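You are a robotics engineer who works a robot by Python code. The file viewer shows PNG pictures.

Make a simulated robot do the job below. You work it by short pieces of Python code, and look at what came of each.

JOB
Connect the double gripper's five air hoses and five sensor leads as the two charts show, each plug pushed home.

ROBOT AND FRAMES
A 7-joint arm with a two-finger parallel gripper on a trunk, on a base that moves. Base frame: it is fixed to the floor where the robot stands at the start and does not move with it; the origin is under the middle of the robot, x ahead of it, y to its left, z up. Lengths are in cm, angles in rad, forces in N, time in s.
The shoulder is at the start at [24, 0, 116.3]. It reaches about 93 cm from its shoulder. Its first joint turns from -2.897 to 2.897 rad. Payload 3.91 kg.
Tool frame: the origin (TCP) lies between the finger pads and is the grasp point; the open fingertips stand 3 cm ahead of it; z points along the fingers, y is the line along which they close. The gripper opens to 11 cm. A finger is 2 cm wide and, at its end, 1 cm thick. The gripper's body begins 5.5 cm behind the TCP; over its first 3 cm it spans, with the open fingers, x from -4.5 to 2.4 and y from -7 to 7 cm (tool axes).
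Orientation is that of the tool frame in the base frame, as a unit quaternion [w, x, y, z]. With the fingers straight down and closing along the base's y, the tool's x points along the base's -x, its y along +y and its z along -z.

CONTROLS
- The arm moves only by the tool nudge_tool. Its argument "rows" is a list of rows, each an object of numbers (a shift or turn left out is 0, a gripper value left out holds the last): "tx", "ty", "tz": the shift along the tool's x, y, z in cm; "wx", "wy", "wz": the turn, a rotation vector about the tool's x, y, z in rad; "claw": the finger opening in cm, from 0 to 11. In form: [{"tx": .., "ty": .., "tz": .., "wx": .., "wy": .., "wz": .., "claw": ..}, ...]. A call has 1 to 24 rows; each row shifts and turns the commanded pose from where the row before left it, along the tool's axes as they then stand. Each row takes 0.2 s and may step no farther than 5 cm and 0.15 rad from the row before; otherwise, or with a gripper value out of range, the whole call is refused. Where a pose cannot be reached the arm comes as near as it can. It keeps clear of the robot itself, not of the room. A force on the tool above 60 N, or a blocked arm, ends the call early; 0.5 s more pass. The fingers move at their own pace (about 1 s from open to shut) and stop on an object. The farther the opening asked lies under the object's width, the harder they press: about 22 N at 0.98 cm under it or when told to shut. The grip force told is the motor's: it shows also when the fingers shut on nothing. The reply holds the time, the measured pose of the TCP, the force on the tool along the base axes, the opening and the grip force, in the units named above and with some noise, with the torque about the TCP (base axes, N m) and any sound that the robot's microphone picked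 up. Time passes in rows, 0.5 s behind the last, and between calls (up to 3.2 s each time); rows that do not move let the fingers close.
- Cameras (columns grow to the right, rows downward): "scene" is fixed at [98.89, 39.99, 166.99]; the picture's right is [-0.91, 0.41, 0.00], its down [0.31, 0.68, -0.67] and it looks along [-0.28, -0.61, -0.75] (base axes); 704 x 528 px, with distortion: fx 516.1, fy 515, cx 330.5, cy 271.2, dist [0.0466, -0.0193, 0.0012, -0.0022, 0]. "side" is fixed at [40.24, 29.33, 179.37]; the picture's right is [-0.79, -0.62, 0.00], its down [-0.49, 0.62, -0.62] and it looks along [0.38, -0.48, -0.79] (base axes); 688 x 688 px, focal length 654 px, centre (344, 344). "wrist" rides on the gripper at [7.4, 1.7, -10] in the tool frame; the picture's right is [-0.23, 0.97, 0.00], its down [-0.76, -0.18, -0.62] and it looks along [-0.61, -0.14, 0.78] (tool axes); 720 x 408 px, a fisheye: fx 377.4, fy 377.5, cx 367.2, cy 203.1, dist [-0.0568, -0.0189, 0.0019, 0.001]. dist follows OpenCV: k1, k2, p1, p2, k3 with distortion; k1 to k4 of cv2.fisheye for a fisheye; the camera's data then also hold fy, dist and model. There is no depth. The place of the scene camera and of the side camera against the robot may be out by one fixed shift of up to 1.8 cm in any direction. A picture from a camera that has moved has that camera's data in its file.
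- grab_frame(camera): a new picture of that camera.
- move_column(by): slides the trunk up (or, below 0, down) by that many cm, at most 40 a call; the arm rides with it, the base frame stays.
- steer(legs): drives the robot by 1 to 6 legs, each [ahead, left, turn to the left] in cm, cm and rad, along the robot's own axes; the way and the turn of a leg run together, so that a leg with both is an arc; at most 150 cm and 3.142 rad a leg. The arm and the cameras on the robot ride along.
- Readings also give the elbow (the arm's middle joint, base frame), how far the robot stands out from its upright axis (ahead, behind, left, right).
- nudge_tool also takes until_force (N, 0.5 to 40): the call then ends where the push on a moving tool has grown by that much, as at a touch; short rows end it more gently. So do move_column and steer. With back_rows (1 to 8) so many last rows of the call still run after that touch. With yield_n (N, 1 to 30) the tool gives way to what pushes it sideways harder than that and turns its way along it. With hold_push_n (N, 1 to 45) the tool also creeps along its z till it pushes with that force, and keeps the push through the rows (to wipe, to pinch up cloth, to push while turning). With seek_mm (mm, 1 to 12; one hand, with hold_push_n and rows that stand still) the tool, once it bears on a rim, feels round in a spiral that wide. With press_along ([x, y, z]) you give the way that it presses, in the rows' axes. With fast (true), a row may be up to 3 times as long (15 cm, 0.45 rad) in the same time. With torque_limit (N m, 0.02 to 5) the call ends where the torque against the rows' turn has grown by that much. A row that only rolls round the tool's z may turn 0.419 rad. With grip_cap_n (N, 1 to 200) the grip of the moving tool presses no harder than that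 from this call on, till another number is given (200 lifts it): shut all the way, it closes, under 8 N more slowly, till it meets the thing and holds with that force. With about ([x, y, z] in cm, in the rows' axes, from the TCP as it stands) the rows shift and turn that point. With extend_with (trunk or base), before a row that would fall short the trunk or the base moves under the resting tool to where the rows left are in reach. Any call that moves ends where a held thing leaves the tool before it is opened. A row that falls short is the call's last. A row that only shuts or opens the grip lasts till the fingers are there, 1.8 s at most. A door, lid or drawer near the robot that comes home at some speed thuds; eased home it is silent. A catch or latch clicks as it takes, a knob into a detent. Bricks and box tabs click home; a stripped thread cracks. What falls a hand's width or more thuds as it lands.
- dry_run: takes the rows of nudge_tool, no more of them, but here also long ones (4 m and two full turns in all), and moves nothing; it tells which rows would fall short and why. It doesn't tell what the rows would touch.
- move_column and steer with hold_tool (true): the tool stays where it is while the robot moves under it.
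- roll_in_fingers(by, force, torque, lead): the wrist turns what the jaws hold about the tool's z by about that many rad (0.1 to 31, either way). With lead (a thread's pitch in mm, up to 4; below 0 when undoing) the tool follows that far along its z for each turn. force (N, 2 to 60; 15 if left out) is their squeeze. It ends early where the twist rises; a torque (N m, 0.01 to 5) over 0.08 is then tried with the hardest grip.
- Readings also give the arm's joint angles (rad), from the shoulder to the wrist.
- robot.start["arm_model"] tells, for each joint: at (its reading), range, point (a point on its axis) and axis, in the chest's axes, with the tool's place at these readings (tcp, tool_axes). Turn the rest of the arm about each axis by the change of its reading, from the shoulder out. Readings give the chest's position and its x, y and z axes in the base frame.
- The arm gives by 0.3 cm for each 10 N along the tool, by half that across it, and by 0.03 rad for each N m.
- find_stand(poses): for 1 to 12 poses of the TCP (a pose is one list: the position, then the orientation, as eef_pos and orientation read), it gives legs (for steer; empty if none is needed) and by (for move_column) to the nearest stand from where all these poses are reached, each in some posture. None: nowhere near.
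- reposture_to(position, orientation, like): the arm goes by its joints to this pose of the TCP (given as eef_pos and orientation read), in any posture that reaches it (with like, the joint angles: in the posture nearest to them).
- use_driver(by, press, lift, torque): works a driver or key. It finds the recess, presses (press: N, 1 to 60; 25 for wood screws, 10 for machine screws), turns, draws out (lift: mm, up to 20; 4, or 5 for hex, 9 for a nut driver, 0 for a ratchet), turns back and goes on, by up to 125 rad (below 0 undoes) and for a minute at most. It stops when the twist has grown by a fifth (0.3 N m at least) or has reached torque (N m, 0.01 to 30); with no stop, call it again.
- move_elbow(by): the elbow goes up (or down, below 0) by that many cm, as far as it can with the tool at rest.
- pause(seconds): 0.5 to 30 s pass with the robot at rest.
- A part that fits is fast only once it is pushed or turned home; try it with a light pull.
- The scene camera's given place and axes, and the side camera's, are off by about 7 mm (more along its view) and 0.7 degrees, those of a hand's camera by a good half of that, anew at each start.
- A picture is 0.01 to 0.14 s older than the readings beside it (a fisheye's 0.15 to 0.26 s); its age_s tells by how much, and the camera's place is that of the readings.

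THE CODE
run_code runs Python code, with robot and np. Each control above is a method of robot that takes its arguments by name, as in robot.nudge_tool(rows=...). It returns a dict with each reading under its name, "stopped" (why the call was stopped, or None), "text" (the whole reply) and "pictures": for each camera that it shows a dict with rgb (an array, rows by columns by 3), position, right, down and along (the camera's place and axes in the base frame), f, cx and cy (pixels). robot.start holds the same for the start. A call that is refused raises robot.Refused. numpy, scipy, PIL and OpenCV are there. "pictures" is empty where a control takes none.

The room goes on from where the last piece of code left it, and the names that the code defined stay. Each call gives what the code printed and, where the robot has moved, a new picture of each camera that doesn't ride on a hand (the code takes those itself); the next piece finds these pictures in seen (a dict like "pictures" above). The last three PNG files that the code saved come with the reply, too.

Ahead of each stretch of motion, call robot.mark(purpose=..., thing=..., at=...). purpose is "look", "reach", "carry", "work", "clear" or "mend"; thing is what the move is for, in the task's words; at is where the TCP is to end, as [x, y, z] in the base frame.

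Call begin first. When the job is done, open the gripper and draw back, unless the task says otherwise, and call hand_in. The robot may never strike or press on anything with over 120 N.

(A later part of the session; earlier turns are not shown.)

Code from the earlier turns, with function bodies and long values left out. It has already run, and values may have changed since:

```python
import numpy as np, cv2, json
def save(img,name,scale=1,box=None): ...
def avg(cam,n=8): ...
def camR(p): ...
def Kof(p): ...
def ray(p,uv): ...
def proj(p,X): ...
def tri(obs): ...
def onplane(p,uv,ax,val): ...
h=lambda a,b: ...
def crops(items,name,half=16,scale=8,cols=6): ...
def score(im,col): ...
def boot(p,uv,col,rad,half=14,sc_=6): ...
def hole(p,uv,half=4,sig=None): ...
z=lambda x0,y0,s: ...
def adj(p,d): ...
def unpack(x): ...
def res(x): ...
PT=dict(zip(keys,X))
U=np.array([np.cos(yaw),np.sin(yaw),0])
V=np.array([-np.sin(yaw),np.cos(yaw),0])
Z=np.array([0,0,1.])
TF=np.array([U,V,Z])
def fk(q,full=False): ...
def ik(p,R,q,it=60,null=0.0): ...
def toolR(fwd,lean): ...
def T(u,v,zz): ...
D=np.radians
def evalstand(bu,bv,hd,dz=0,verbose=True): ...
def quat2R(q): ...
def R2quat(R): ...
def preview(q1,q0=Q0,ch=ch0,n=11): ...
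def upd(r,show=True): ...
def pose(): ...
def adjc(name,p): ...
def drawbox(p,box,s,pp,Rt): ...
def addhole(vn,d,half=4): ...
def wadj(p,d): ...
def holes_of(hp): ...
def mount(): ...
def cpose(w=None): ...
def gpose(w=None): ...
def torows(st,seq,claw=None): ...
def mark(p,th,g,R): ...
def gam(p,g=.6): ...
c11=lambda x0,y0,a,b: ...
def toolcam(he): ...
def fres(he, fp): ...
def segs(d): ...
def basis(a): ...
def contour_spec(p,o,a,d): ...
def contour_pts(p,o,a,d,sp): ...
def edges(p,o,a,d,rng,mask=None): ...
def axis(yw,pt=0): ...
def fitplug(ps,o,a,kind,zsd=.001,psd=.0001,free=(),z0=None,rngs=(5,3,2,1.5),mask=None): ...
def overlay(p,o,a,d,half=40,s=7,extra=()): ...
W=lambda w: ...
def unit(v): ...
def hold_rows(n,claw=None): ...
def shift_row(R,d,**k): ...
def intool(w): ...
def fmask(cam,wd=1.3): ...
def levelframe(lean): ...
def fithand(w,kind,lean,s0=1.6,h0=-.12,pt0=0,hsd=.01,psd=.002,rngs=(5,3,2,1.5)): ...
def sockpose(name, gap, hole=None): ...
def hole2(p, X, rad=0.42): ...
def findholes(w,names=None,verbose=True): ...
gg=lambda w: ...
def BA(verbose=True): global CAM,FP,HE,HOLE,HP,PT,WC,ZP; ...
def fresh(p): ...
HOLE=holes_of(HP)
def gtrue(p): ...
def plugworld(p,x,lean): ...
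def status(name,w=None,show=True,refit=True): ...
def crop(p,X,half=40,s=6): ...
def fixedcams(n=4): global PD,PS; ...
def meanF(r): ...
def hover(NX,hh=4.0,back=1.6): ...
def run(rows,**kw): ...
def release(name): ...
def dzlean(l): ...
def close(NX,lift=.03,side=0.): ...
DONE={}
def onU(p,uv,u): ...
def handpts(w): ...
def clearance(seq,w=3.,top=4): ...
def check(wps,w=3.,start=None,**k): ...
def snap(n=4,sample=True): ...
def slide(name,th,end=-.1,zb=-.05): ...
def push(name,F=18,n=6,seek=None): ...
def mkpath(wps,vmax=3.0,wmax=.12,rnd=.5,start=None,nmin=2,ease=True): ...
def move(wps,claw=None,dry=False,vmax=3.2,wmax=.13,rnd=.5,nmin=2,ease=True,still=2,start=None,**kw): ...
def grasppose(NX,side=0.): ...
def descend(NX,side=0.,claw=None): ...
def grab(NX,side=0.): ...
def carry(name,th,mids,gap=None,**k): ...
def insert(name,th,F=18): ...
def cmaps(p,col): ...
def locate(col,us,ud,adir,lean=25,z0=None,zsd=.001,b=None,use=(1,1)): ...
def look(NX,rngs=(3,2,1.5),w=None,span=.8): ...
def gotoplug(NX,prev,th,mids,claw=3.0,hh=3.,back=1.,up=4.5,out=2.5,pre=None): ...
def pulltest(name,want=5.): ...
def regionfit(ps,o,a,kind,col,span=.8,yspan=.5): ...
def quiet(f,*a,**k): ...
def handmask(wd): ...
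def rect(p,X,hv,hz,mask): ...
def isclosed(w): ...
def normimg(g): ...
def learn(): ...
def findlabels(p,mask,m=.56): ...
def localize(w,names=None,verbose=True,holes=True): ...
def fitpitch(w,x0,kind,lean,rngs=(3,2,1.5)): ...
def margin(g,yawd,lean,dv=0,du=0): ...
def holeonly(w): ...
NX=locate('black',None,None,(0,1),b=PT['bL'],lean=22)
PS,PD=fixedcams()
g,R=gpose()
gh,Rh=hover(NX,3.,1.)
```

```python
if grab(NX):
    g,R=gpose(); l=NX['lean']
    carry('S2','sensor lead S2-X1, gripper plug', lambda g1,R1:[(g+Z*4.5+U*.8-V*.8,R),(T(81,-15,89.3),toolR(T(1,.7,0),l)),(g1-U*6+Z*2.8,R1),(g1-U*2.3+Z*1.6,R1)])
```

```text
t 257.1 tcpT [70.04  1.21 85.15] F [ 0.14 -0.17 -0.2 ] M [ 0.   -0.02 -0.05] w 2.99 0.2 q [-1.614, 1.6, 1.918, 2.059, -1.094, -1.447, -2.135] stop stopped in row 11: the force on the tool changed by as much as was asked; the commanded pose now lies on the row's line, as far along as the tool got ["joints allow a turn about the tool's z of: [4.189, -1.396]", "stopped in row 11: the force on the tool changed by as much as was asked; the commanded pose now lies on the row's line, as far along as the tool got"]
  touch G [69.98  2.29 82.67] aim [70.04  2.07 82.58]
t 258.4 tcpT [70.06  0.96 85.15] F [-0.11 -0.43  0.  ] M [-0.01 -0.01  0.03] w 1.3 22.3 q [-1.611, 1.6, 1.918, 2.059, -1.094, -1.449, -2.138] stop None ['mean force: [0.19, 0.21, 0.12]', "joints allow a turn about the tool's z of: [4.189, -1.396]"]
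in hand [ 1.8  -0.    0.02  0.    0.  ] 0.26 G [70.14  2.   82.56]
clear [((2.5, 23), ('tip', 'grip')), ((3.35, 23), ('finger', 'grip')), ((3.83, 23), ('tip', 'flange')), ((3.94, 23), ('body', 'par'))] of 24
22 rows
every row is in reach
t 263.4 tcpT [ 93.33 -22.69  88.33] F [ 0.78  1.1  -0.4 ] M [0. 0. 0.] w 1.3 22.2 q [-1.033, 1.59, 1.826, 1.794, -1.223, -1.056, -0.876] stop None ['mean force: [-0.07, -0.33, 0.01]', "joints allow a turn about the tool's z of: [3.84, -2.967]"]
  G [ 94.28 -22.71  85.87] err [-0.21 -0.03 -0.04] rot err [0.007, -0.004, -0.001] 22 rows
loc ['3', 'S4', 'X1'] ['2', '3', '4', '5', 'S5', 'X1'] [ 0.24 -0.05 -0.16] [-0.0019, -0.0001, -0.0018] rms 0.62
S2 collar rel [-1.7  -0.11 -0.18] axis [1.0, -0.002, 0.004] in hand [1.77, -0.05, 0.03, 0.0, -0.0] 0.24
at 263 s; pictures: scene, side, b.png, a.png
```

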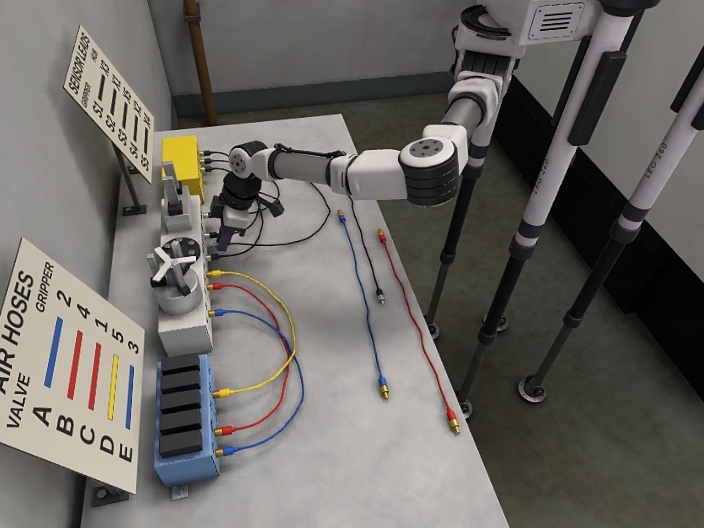

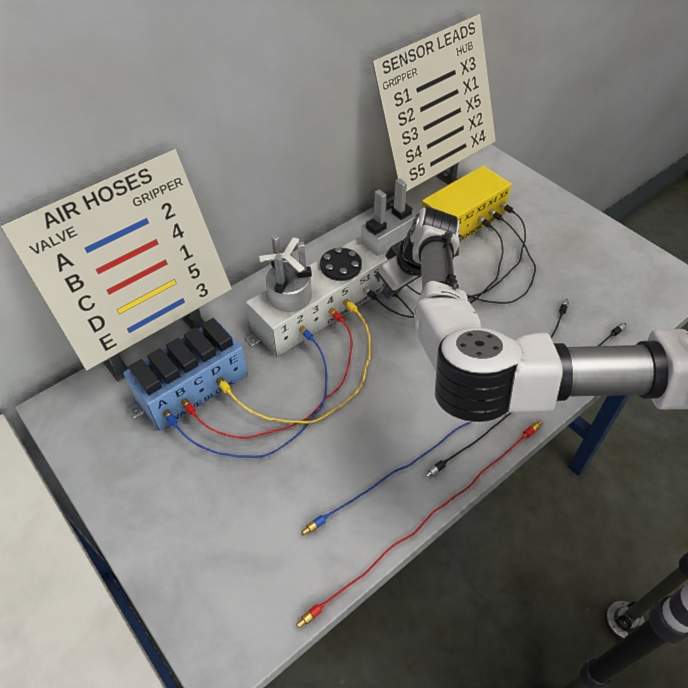

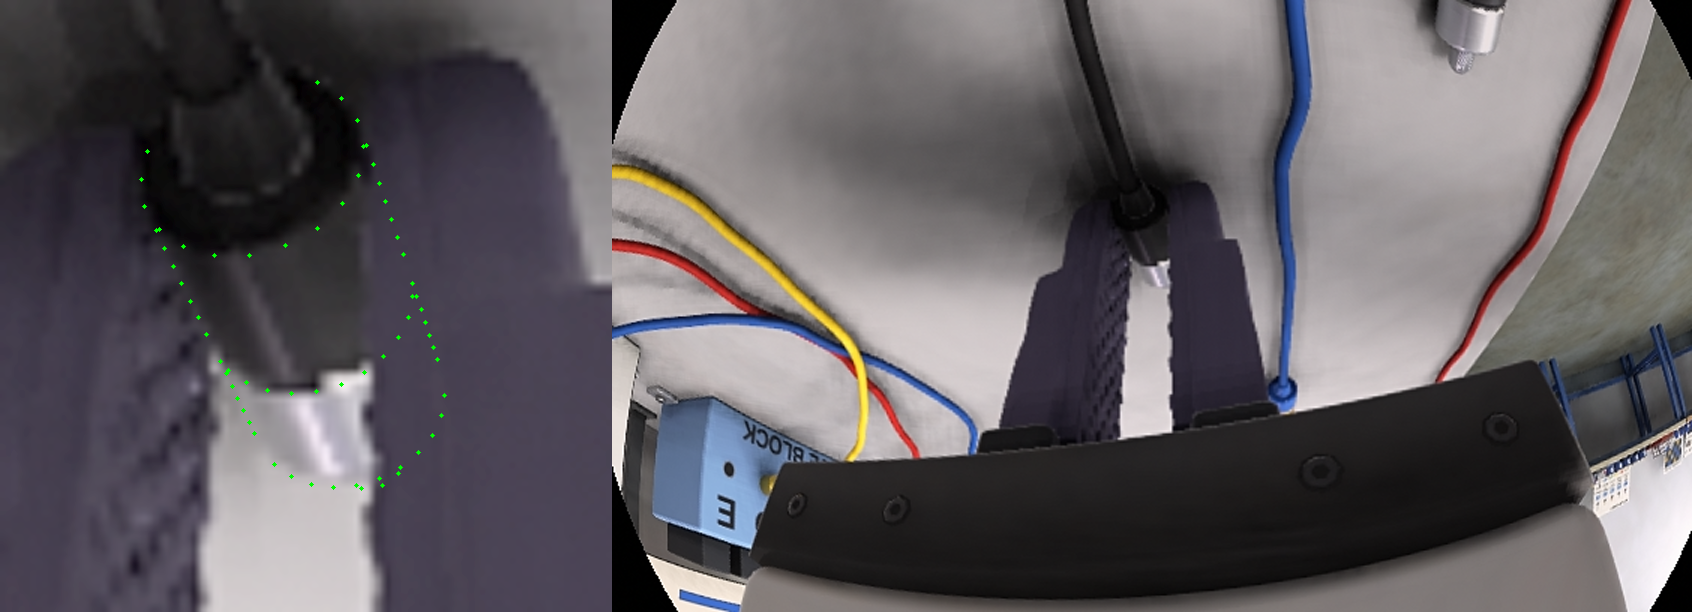

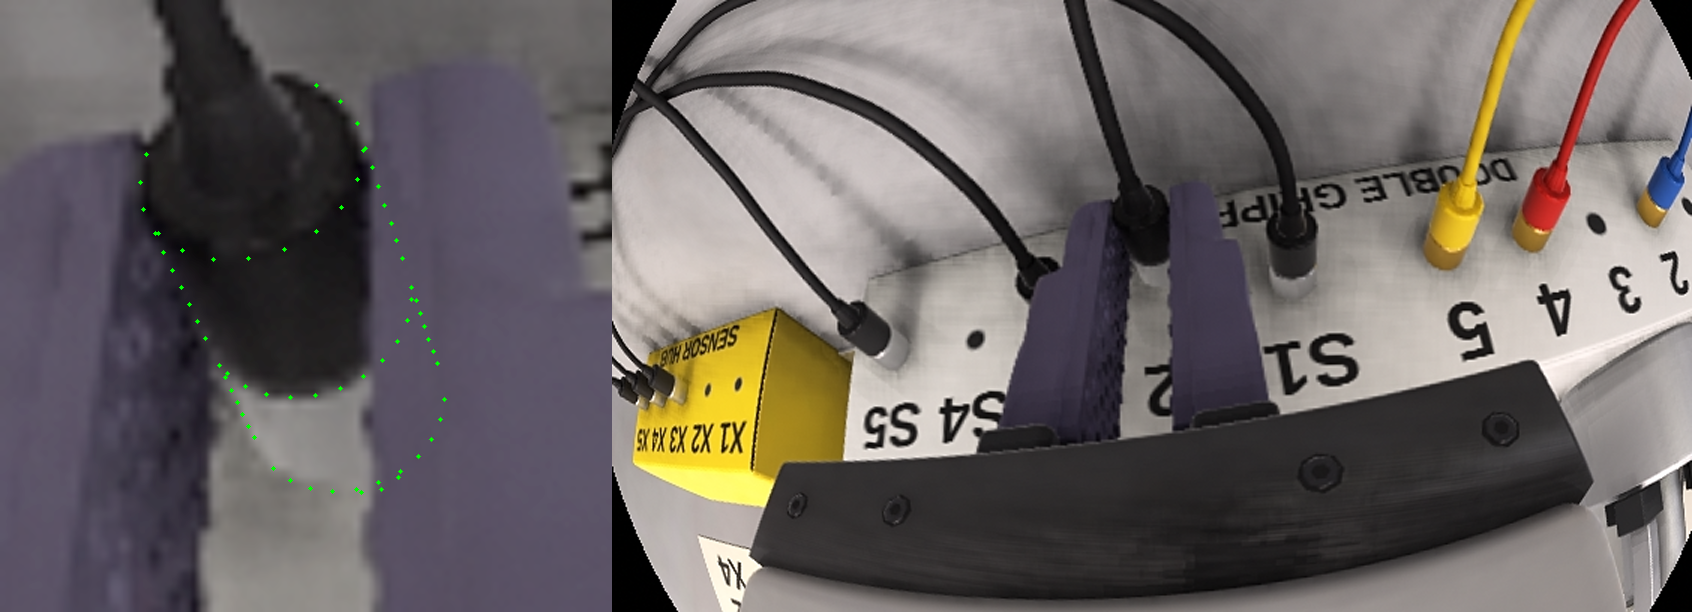

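```python
ok=insert('S2','sensor lead S2-X1, gripper plug',18);print(ok)
```

```text
t 265.2 tcpT [ 94.54 -22.73  88.49] F [-6.38  0.09 -2.  ] M [-0.09  0.2   0.  ] w 1.3 22.1 q [-1.002, 1.581, 1.81, 1.728, -1.269, -1.068, -0.826] stop None ["joints allow a turn about the tool's z of: [3.84, -2.967]"]
loc ['3', 'S4', 'X1', 'X2'] ['3', '4', '5', 'S1', 'S4', 'S5', 'X1'] [ 0.01  0.11 -0.  ] [-0.0015, -0.0005, -0.0009] rms 0.6
S2 collar rel [-0.53 -0.02 -0.03] axis [1.0, -0.003, -0.016] in hand [1.75, -0.04, 0.02, 0.0, -0.0] 0.27
t 266.7 tcpT [ 95.29 -22.69  88.55] F [-12.24  -2.57  -2.1 ] M [-0.06  0.34 -0.06] w 1.3 21.8 q [-0.988, 1.576, 1.805, 1.698, -1.283, -1.072, -0.805] stop None ['mean force: [-9.67, 0.63, -1.07]', "joints allow a turn about the tool's z of: [3.84, -2.967]", 'heard: snap']
loc ['3', 'S4', 'X1', 'X2'] ['3', '4', '5', 'S4', 'S5', 'X1'] [ 0.03 -0.03 -0.08] [-0.0001, -0.0006, -0.0025] rms 0.51
S2 collar rel [ 0.01 -0.01 -0.03] axis [1.0, -0.004, -0.021] in hand [1.71, -0.05, 0.02, 0.0, -0.0] 0.28
t 268.1 tcpT [ 95.24 -22.63  88.4 ] F [ 5.07 -1.11 -1.3 ] M [-0.01 -0.06 -0.03] w 1.3 22.1 q [-1.0, 1.574, 1.806, 1.721, -1.248, -1.059, -0.827] stop None ['mean force: [3.87, -1.79, -1.75]', "joints allow a turn about the tool's z of: [3.84, -2.967]"]
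loc ['3', 'S4', 'X1', 'X2'] ['3', '4', '5', 'S4', 'S5', 'X1'] [ 0.17  0.03 -0.14] [-0.0022, -0.0004, -0.0035] rms 0.5
S2 collar rel [ 0.13 -0.01 -0.04] axis [1.0, -0.005, 0.001] in hand [1.73, -0.05, 0.02, 0.0, -0.0] 0.25
PULL [ 4.17 -0.89 -1.75] moved [ 0.11  0.   -0.01]
True
at 268 s; pictures: scene, side, a.png
```

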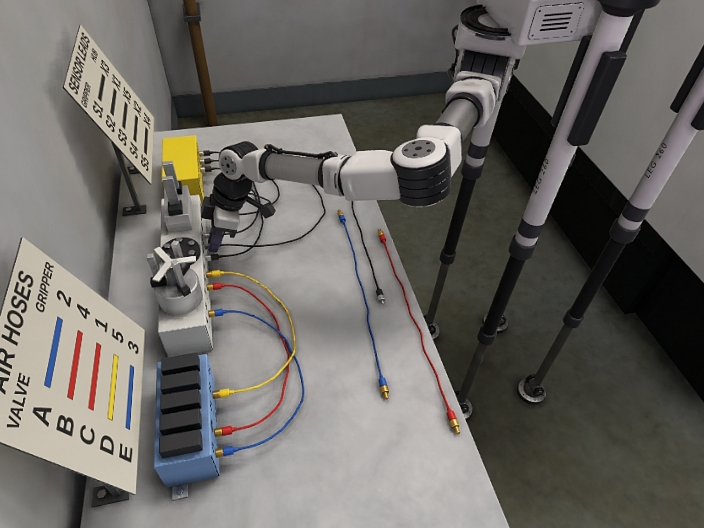

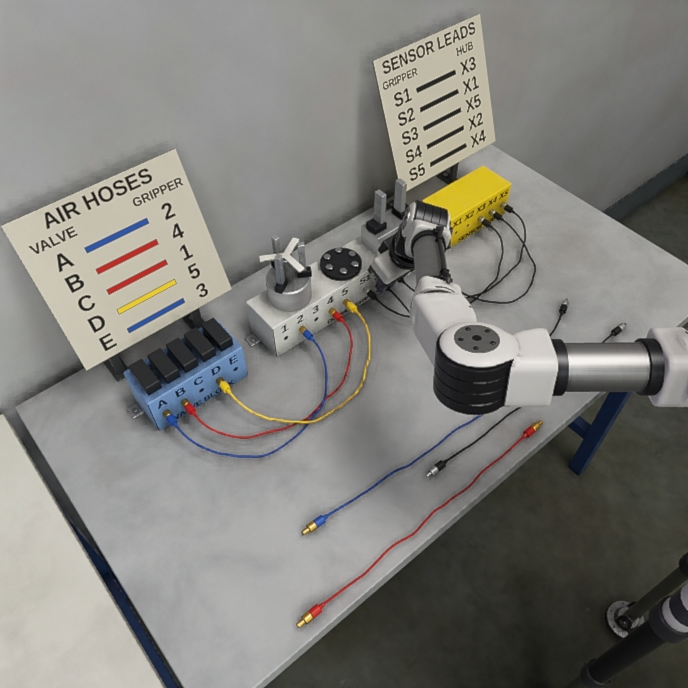

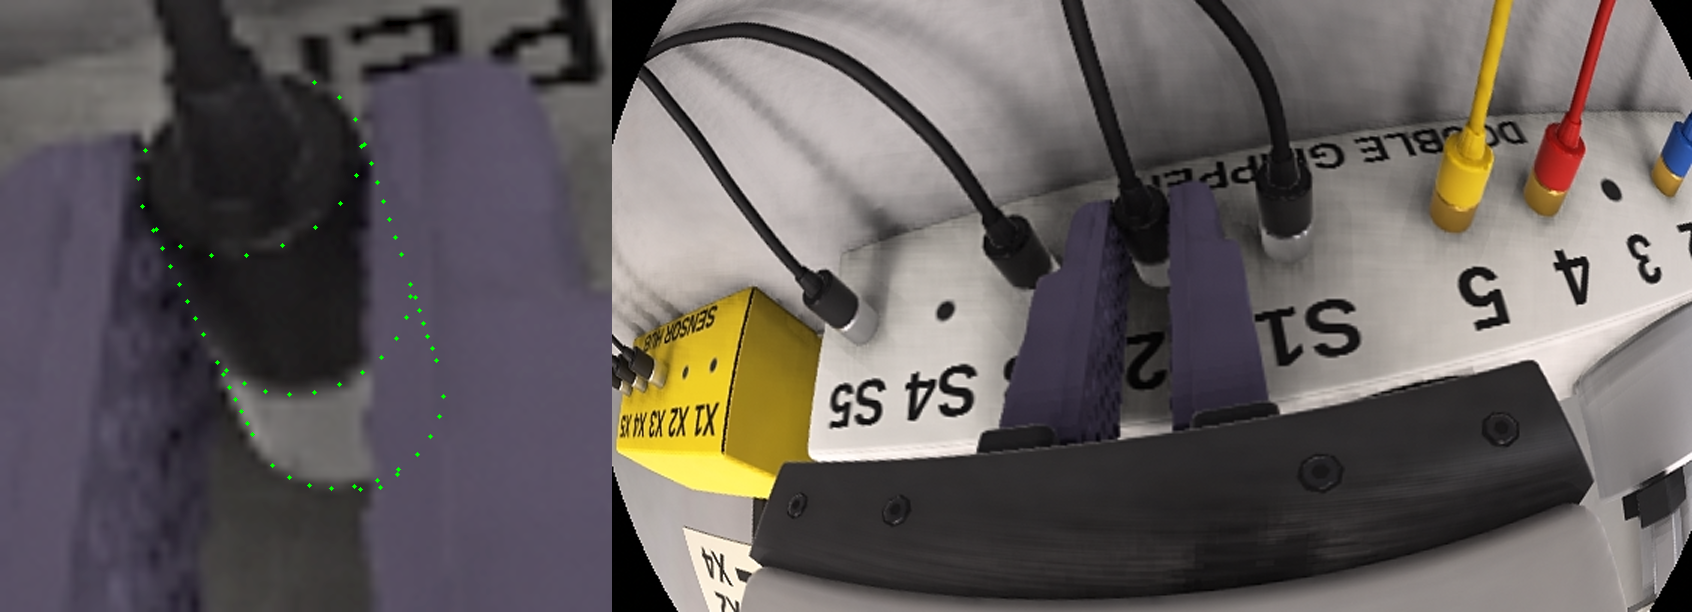

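```python
NX=locate('black',None,(563,308),(.55,-.85),lean=22)
save(PD['rgb'],'b.png',5,(480,250,688,400))
```

```text
region [ 72.32 -49.36  82.64] [ 0.4  -0.92  0.  ] 19.6
edge [ 72.32 -49.32  82.64] [ 0.42 -0.91 -0.  ] 0.26
at 268 s; pictures: c.png, b.png
```

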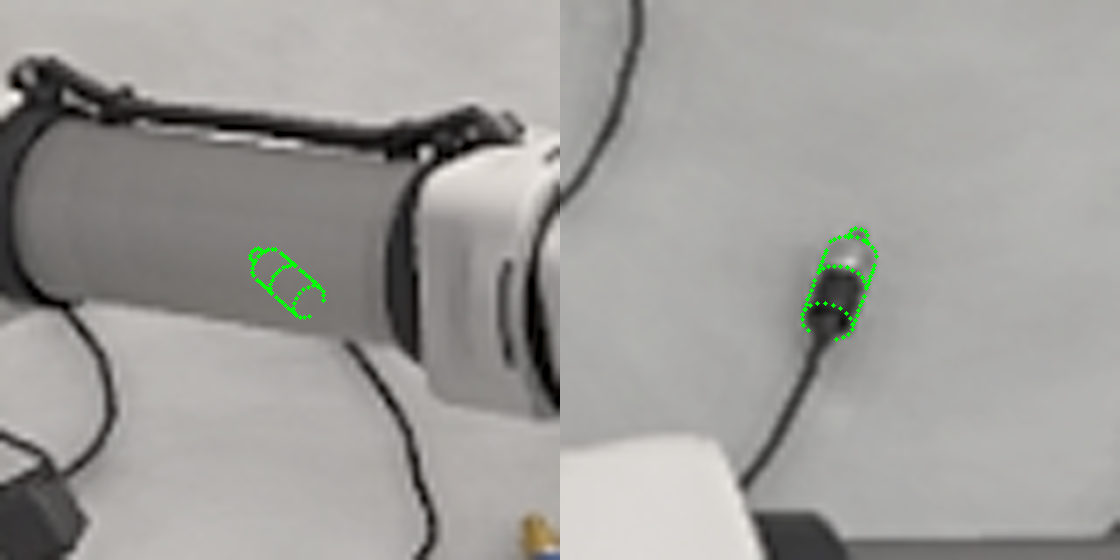

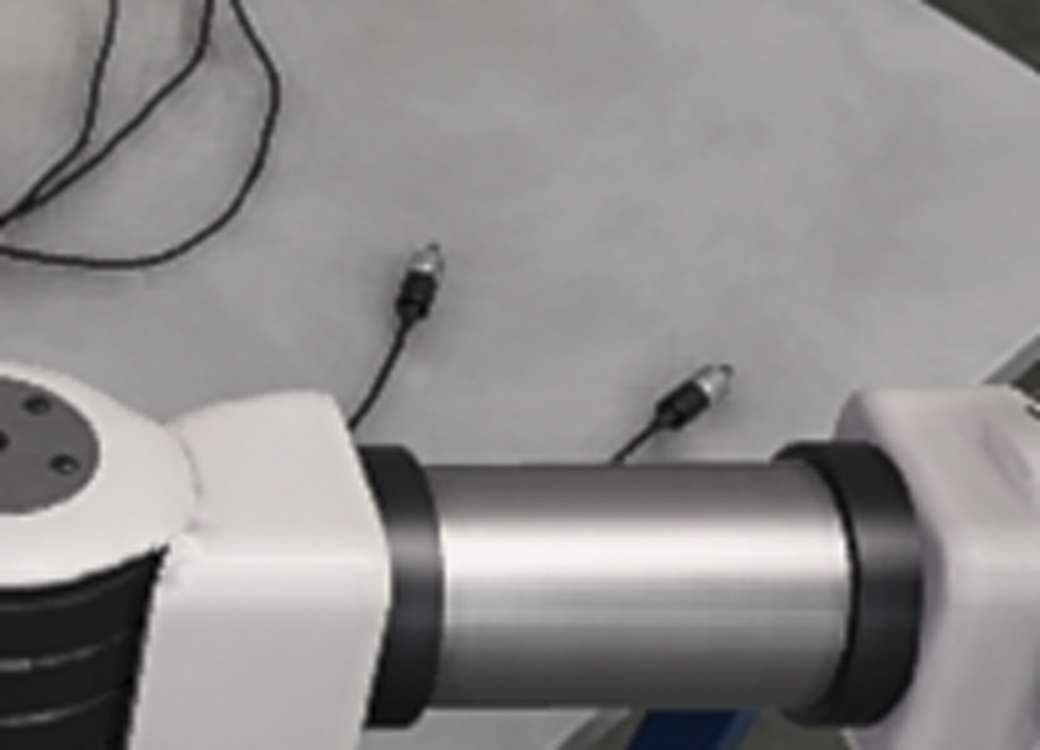

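```python
gotoplug(NX,'sensor lead S2-X1, gripper plug','sensor lead S2-X1, hub plug',[(T(82,-34,92),toolR(T(1,-.6,0),D(22)))])
```

```text
clear [((1.35, 0), ('tip', 'grip')), ((2.2, 0), ('finger', 'grip')), ((2.39, 0), ('tip', 'flange')), ((2.86, 0), ('tip', 'par'))] of 20
19 rows
every row is in reach
t 269.3 tcpT [ 95.26 -22.64  88.41] F [ 0.31 -0.44 -0.4 ] M [ 0.02 -0.02  0.03] w 2.63 0.1 q [-0.998, 1.573, 1.806, 1.719, -1.248, -1.061, -0.826] stop None ['mean force: [0.02, 0.08, -0.21]', "joints allow a turn about the tool's z of: [3.84, -2.967]"]
t 273.4 tcpT [ 70.47 -45.99  88.45] F [ 1.33 -0.01 -0.2 ] M [-0.01  0.01  0.  ] w 3.02 0.1 q [-0.908, 1.576, 1.873, 2.388, -1.199, -1.005, -0.422] stop None ['mean force: [-0.41, -0.17, -0.17]', "joints allow a turn about the tool's z of: [3.84, -3.142]"]
  G [ 70.88 -46.92  85.82] err [-0.33  0.02  0.18] rot err [-0.003, 0.005, 0.002] 18 rows
no landmarks
region [ 72.29 -49.33  82.64] [ 0.4  -0.92 -0.  ] 19.8
plug [ 72.3  -49.26  82.64] [ 0.43 -0.9  -0.  ] 0.4 moved [-0.02  0.06 -0.  ]
at 273 s; pictures: scene, side, a.png
```

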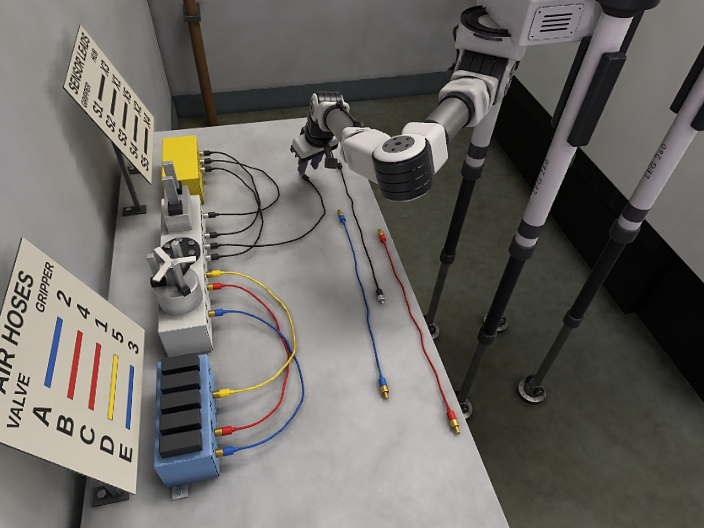

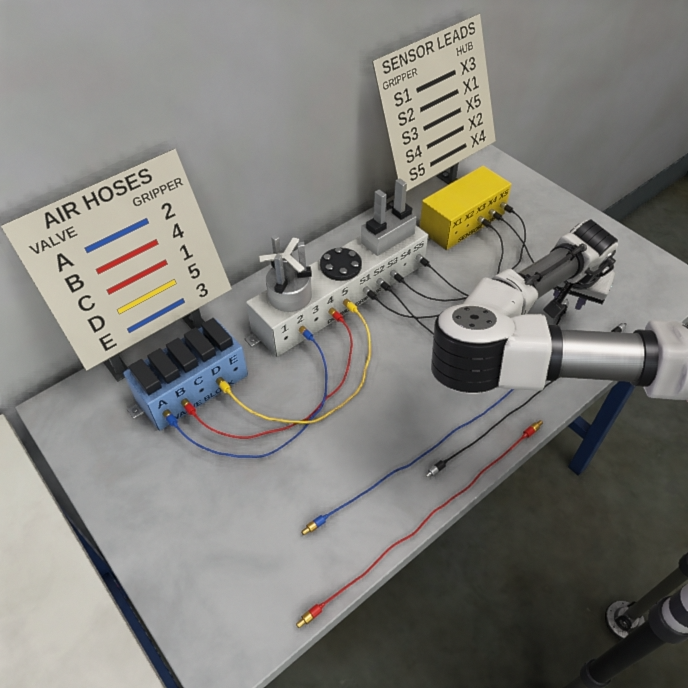

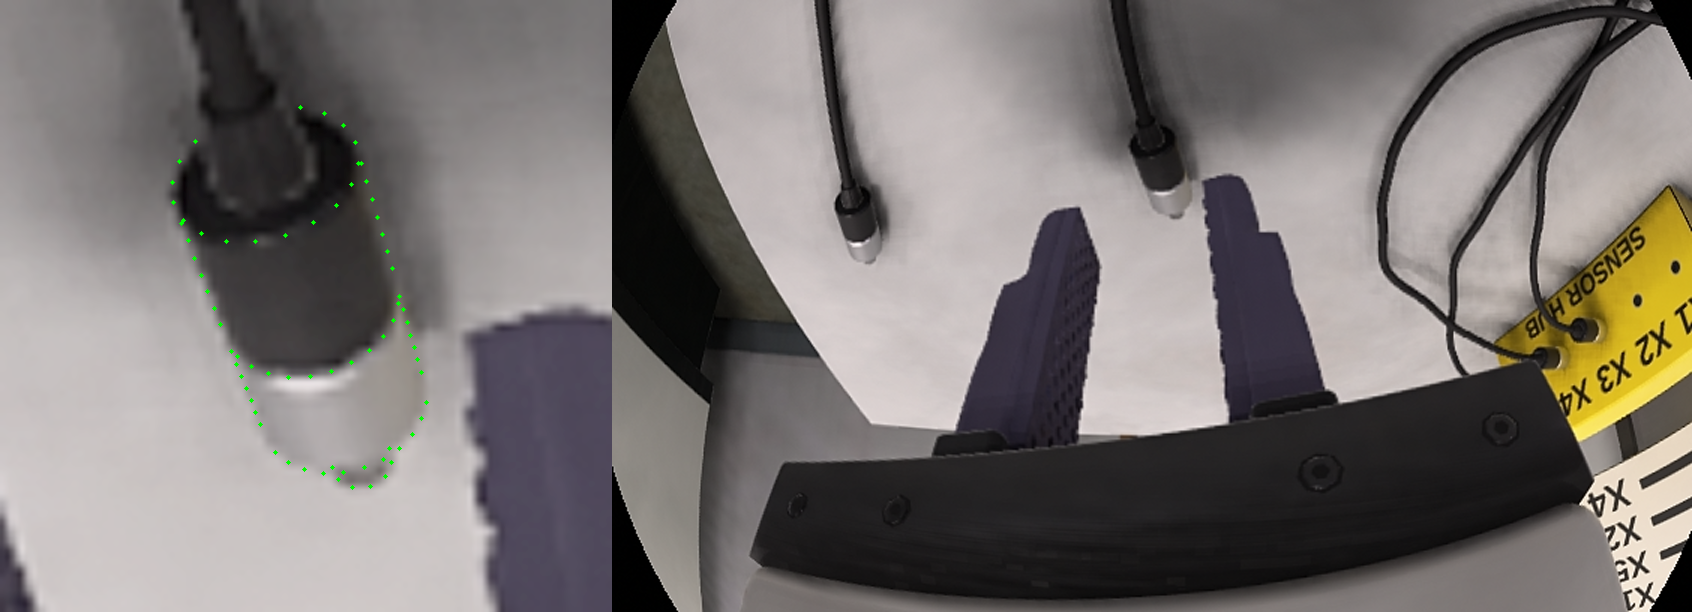

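```python
if grab(NX):
    g,R=gpose(); l=NX['lean']
    carry('X1','sensor lead S2-X1, hub plug', lambda g1,R1:[(g+Z*4.5+U*1.2,R),(T(82,-46.5,89),toolR(T(1,-.45,0),l)),(g1-U*6+Z*2.6,R1),(g1-U*2.3+Z*1.3,R1)])
```

```text
t 276.3 tcpT [ 71.3  -46.81  85.14] F [1.16 0.77 1.3 ] M [ 0.   -0.02 -0.03] w 3.02 0.0 q [-0.867, 1.518, 1.948, 2.323, -1.112, -0.981, -0.429] stop stopped in row 12: the force on the tool changed by as much as was asked; the commanded pose now lies on the row's line, as far along as the tool got ["joints allow a turn about the tool's z of: [4.189, -3.491]", "stopped in row 12: the force on the tool changed by as much as was asked; the commanded pose now lies on the row's line, as far along as the tool got"]
  touch G [ 71.7  -47.75  82.67] aim [ 71.6  -47.8   82.58]
t 277.7 tcpT [ 71.3  -46.81  85.15] F [-0.21  0.47  0.1 ] M [ 0.01 -0.02 -0.03] w 1.28 21.8 q [-0.867, 1.518, 1.948, 2.325, -1.112, -0.981, -0.429] stop None ['mean force: [0.24, 0.02, -0.01]', "joints allow a turn about the tool's z of: [4.189, -3.491]"]
in hand [ 1.61 -0.03  0.02 -0.02  0.  ] 0.34 G [ 71.7  -47.75  82.67]
clear [((2.3, 17), ('tip', 'hub')), ((3.15, 17), ('finger', 'hub')), ((5.42, 17), ('body', 'hub')), ((6.26, 17), ('body', 'par'))] of 18
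17 rows
every row is in reach
t 281.6 tcpT [ 93.48 -44.17  88.57] F [ 0.28 -0.35 -0.1 ] M [0.02 0.   0.03] w 1.28 22.4 q [-0.602, 1.491, 1.731, 1.738, -1.096, -1.279, -1.232] stop None ['mean force: [0.27, -0.23, -0.39]', "joints allow a turn about the tool's z of: [4.363, -2.618]"]
  G [ 94.57 -44.03  85.84] err [-0.13  0.19 -0.07] rot err [-0.002, -0.004, 0.003] 17 rows
loc ['S4'] ['S3', 'S4', 'S5', 'X5'] [ 0.18 -0.11  0.05] [-0.0008, -0.0006, -0.0011] rms 0.83
X1 collar rel [-1.57  0.06 -0.  ] axis [1.0, 0.002, 0.004] in hand [1.68, -0.06, 0.03, -0.01, 0.0] 0.25
at 282 s; pictures: scene, side, b.png, a.png
```

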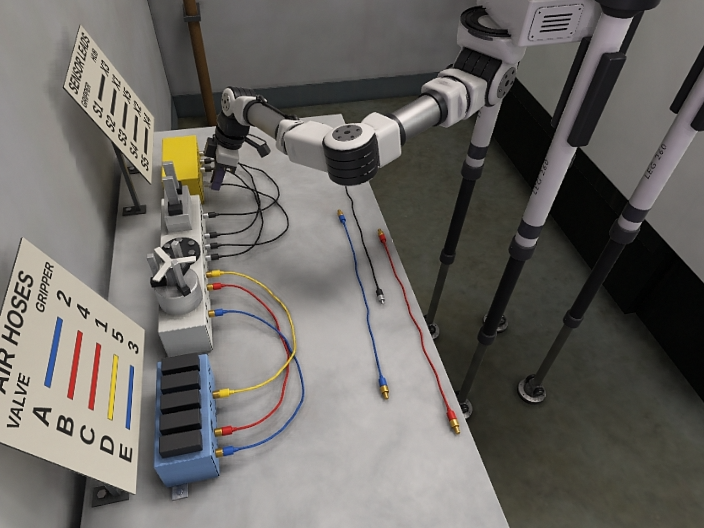

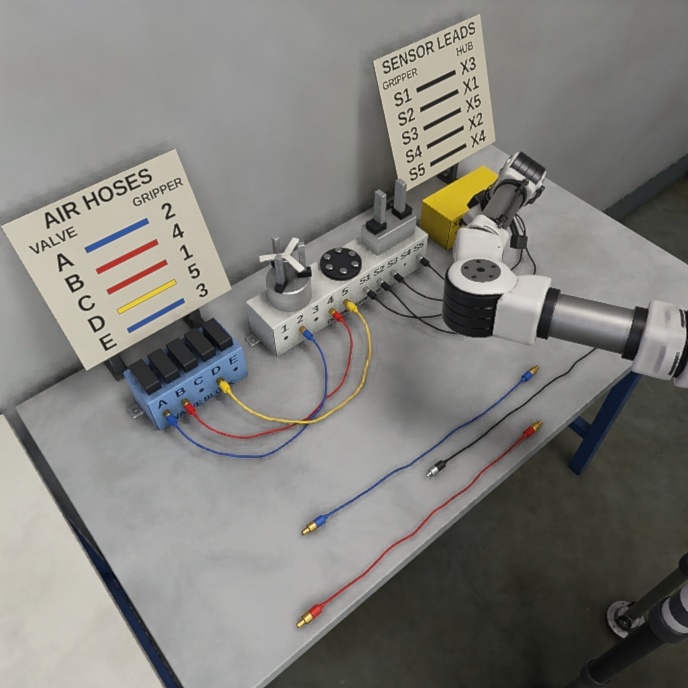

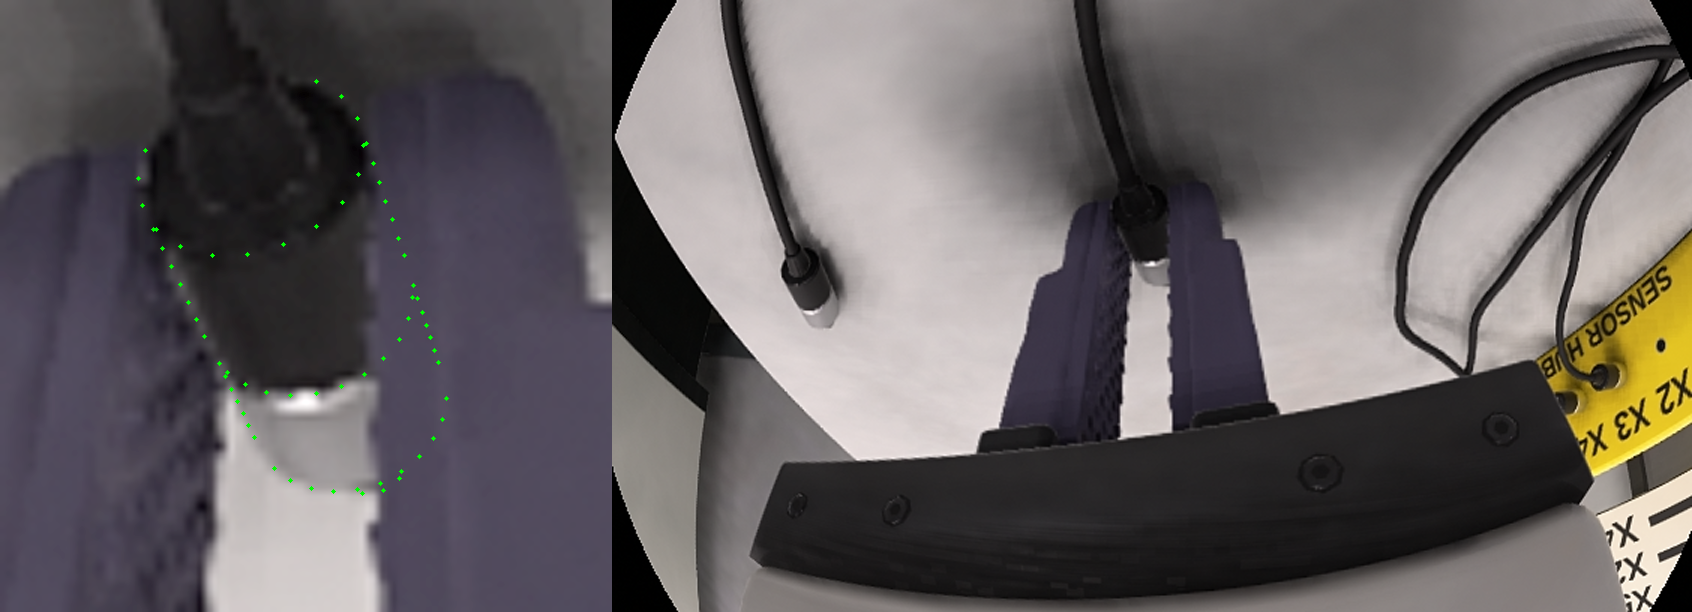

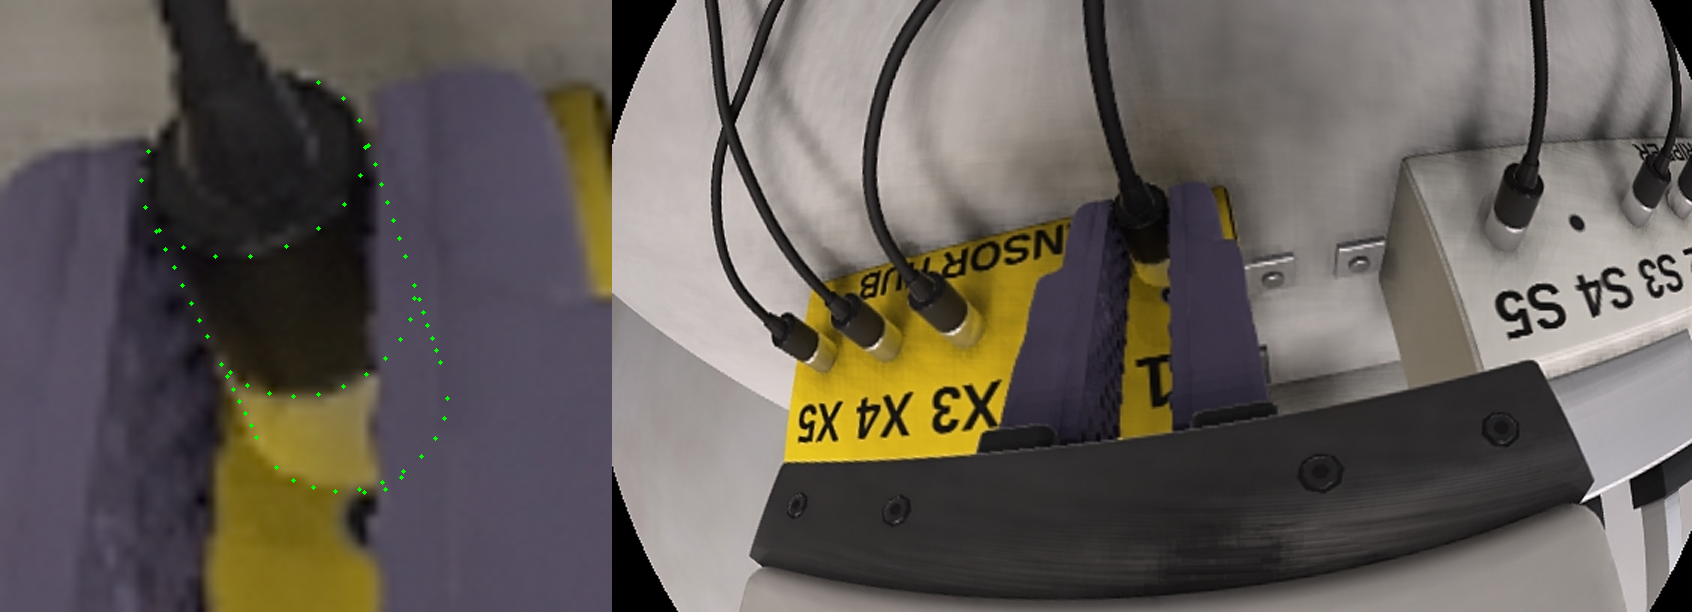

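```python
ok=insert('X1','sensor lead S2-X1, hub plug',18);print(ok)
if ok: NX=locate('blue',(383,383),(320,521),(0.05,1),lean=22)
```

```text
t 283.7 tcpT [ 94.83 -44.17  88.4 ] F [-0.41  2.27 -1.5 ] M [0.05 0.08 0.07] w 1.28 21.8 q [-0.578, 1.484, 1.733, 1.681, -1.108, -1.272, -1.204] stop stopped in row 7: the force on the tool changed by as much as was asked; the commanded pose now lies on the row's line, as far along as the tool got ["joints allow a turn about the tool's z of: [4.363, -2.618]", "stopped in row 7: the force on the tool changed by as much as was asked; the commanded pose now lies on the row's line, as far along as the tool got"]
loc ['S4'] ['S3', 'S4', 'S5', 'X3', 'X5'] [ 0.12 -0.02 -0.01] [-0.0019, -0.0008, -0.0017] rms 1.01
X1 collar rel [-0.44  0.03 -0.02] axis [1.0, 0.008, -0.005] in hand [1.65, -0.06, 0.02, -0.0, -0.0] 0.26
t 285.1 tcpT [ 95.41 -44.21  88.55] F [-14.44   6.27  -4.1 ] M [0.14 0.42 0.18] w 1.28 22.4 q [-0.562, 1.482, 1.724, 1.644, -1.129, -1.276, -1.173] stop None ['mean force: [-8.56, 6.03, -3.57]', "joints allow a turn about the tool's z of: [4.189, -2.793]", 'heard: snap']
loc ['S4'] ['S3', 'S4', 'S5', 'X3', 'X5'] [ 0.1   0.02 -0.01] [-0.0005, -0.0007, -0.0012] rms 0.92
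X1 collar rel [ 0.09  0.03 -0.02] axis [1.0, 0.003, -0.019] in hand [1.65, -0.06, 0.02, -0.0, -0.0] 0.23
t 286.6 tcpT [ 95.37 -44.21  88.5 ] F [ 4.99  0.62 -7.8 ] M [0.03 0.04 0.04] w 1.27 21.8 q [-0.572, 1.48, 1.724, 1.663, -1.107, -1.274, -1.189] stop None ['mean force: [5.8, -0.45, -6.57]', "joints allow a turn about the tool's z of: [4.363, -2.618]"]
loc ['S4'] ['S3', 'S4', 'S5', 'X3', 'X5'] [ 0.09 -0.05 -0.13] [-0.0015, -0.0005, -0.0009] rms 0.9
X1 collar rel [ 0.1   0.03 -0.02] axis [1.0, 0.005, -0.003] in hand [1.66, -0.06, 0.02, -0.0, -0.0] 0.26
PULL [ 5.76  0.84 -6.57] moved [ 0.01 -0.   -0.  ]
True
region [67.72 18.12 82.64] [0.05 1.   0.  ] 55.8
at 287 s; pictures: scene, side, a.png, c.png
```

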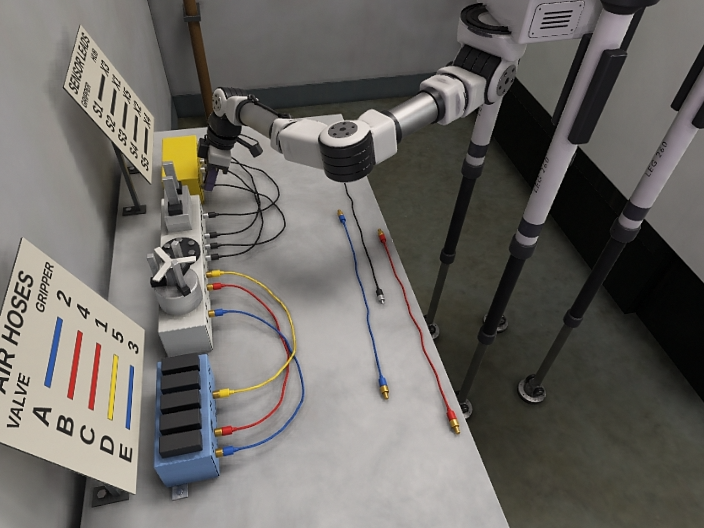

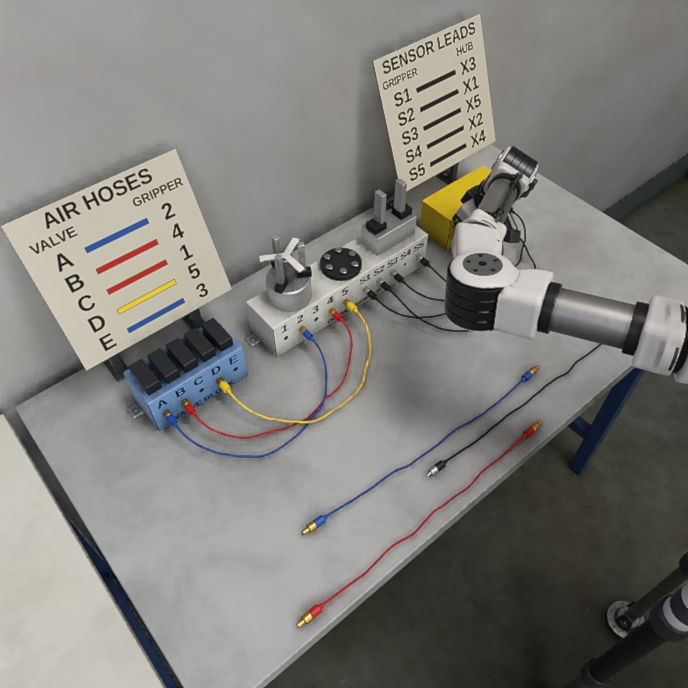

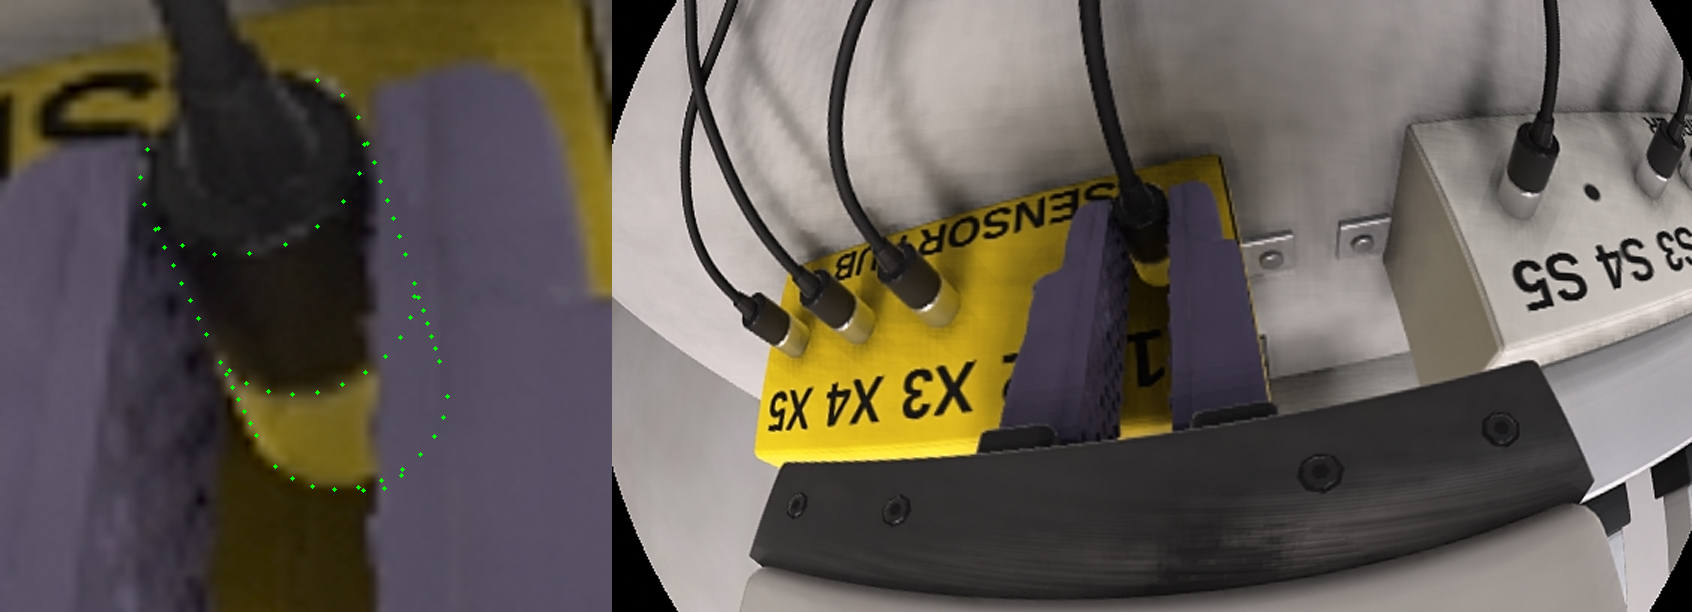

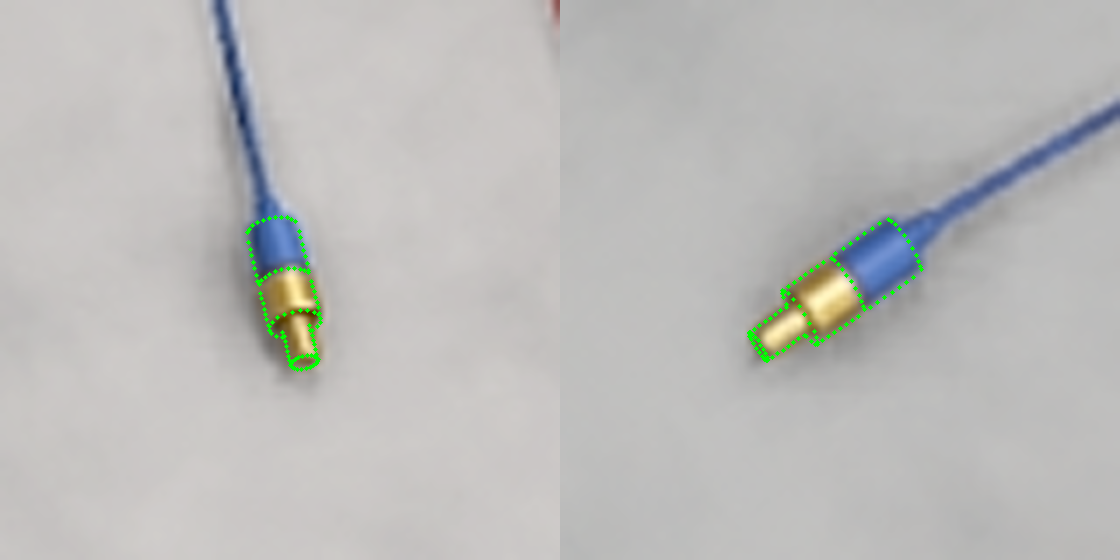

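```python
gotoplug(NX,'sensor lead S2-X1, hub plug','blue air hose E-3, valve plug',[(T(81,-16,93),toolR(T(1,.9,0),D(22)))])
```

```text
clear [((1.22, 0), ('tip', 'hub')), ((2.05, 0), ('finger', 'hub')), ((5.67, 3), ('tip', 'grip')), ((5.77, 0), ('body', 'par'))] of 30
23 rows
every row is in reach
t 288.2 tcpT [ 95.38 -44.21  88.5 ] F [-0.01 -0.41 -0.9 ] M [-0.01 -0.    0.01] w 2.62 0.1 q [-0.572, 1.477, 1.724, 1.662, -1.105, -1.272, -1.185] stop None ['mean force: [-0.1, 0.22, 0.05]', "joints allow a turn about the tool's z of: [4.189, -2.618]"]
t 293.3 tcpT [67.46 14.39 87.98] F [-0.18 -0.55  0.4 ] M [-0.   -0.04 -0.02] w 3.03 0.1 q [-1.805, 1.527, 1.77, 1.843, -1.087, -1.398, -1.635] stop None ["joints allow a turn about the tool's z of: [4.712, -2.443]"]
t 293.6 tcpT [67.47 14.39 87.97] F [ 0.03  0.31 -0.7 ] M [-0.01 -0.02 -0.02] w 3.03 0.1 q [-1.805, 1.527, 1.77, 1.843, -1.087, -1.398, -1.635] stop None ['mean force: [-0.12, -0.22, 0.13]', "joints allow a turn about the tool's z of: [4.712, -2.443]"]
  G [67.57 15.45 85.56] err [-0.02 -0.05 -0.08] rot err [-0.004, -0.005, -0.003] 23 rows
no landmarks
region [67.58 17.95 82.64] [0.07 1.   0.  ] 32.3
plug [67.57 18.02 82.64] [0.04 1.   0.  ] 0.45 moved [-0.15 -0.11 -0.  ]
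at 294 s; pictures: scene, side, a.png
```

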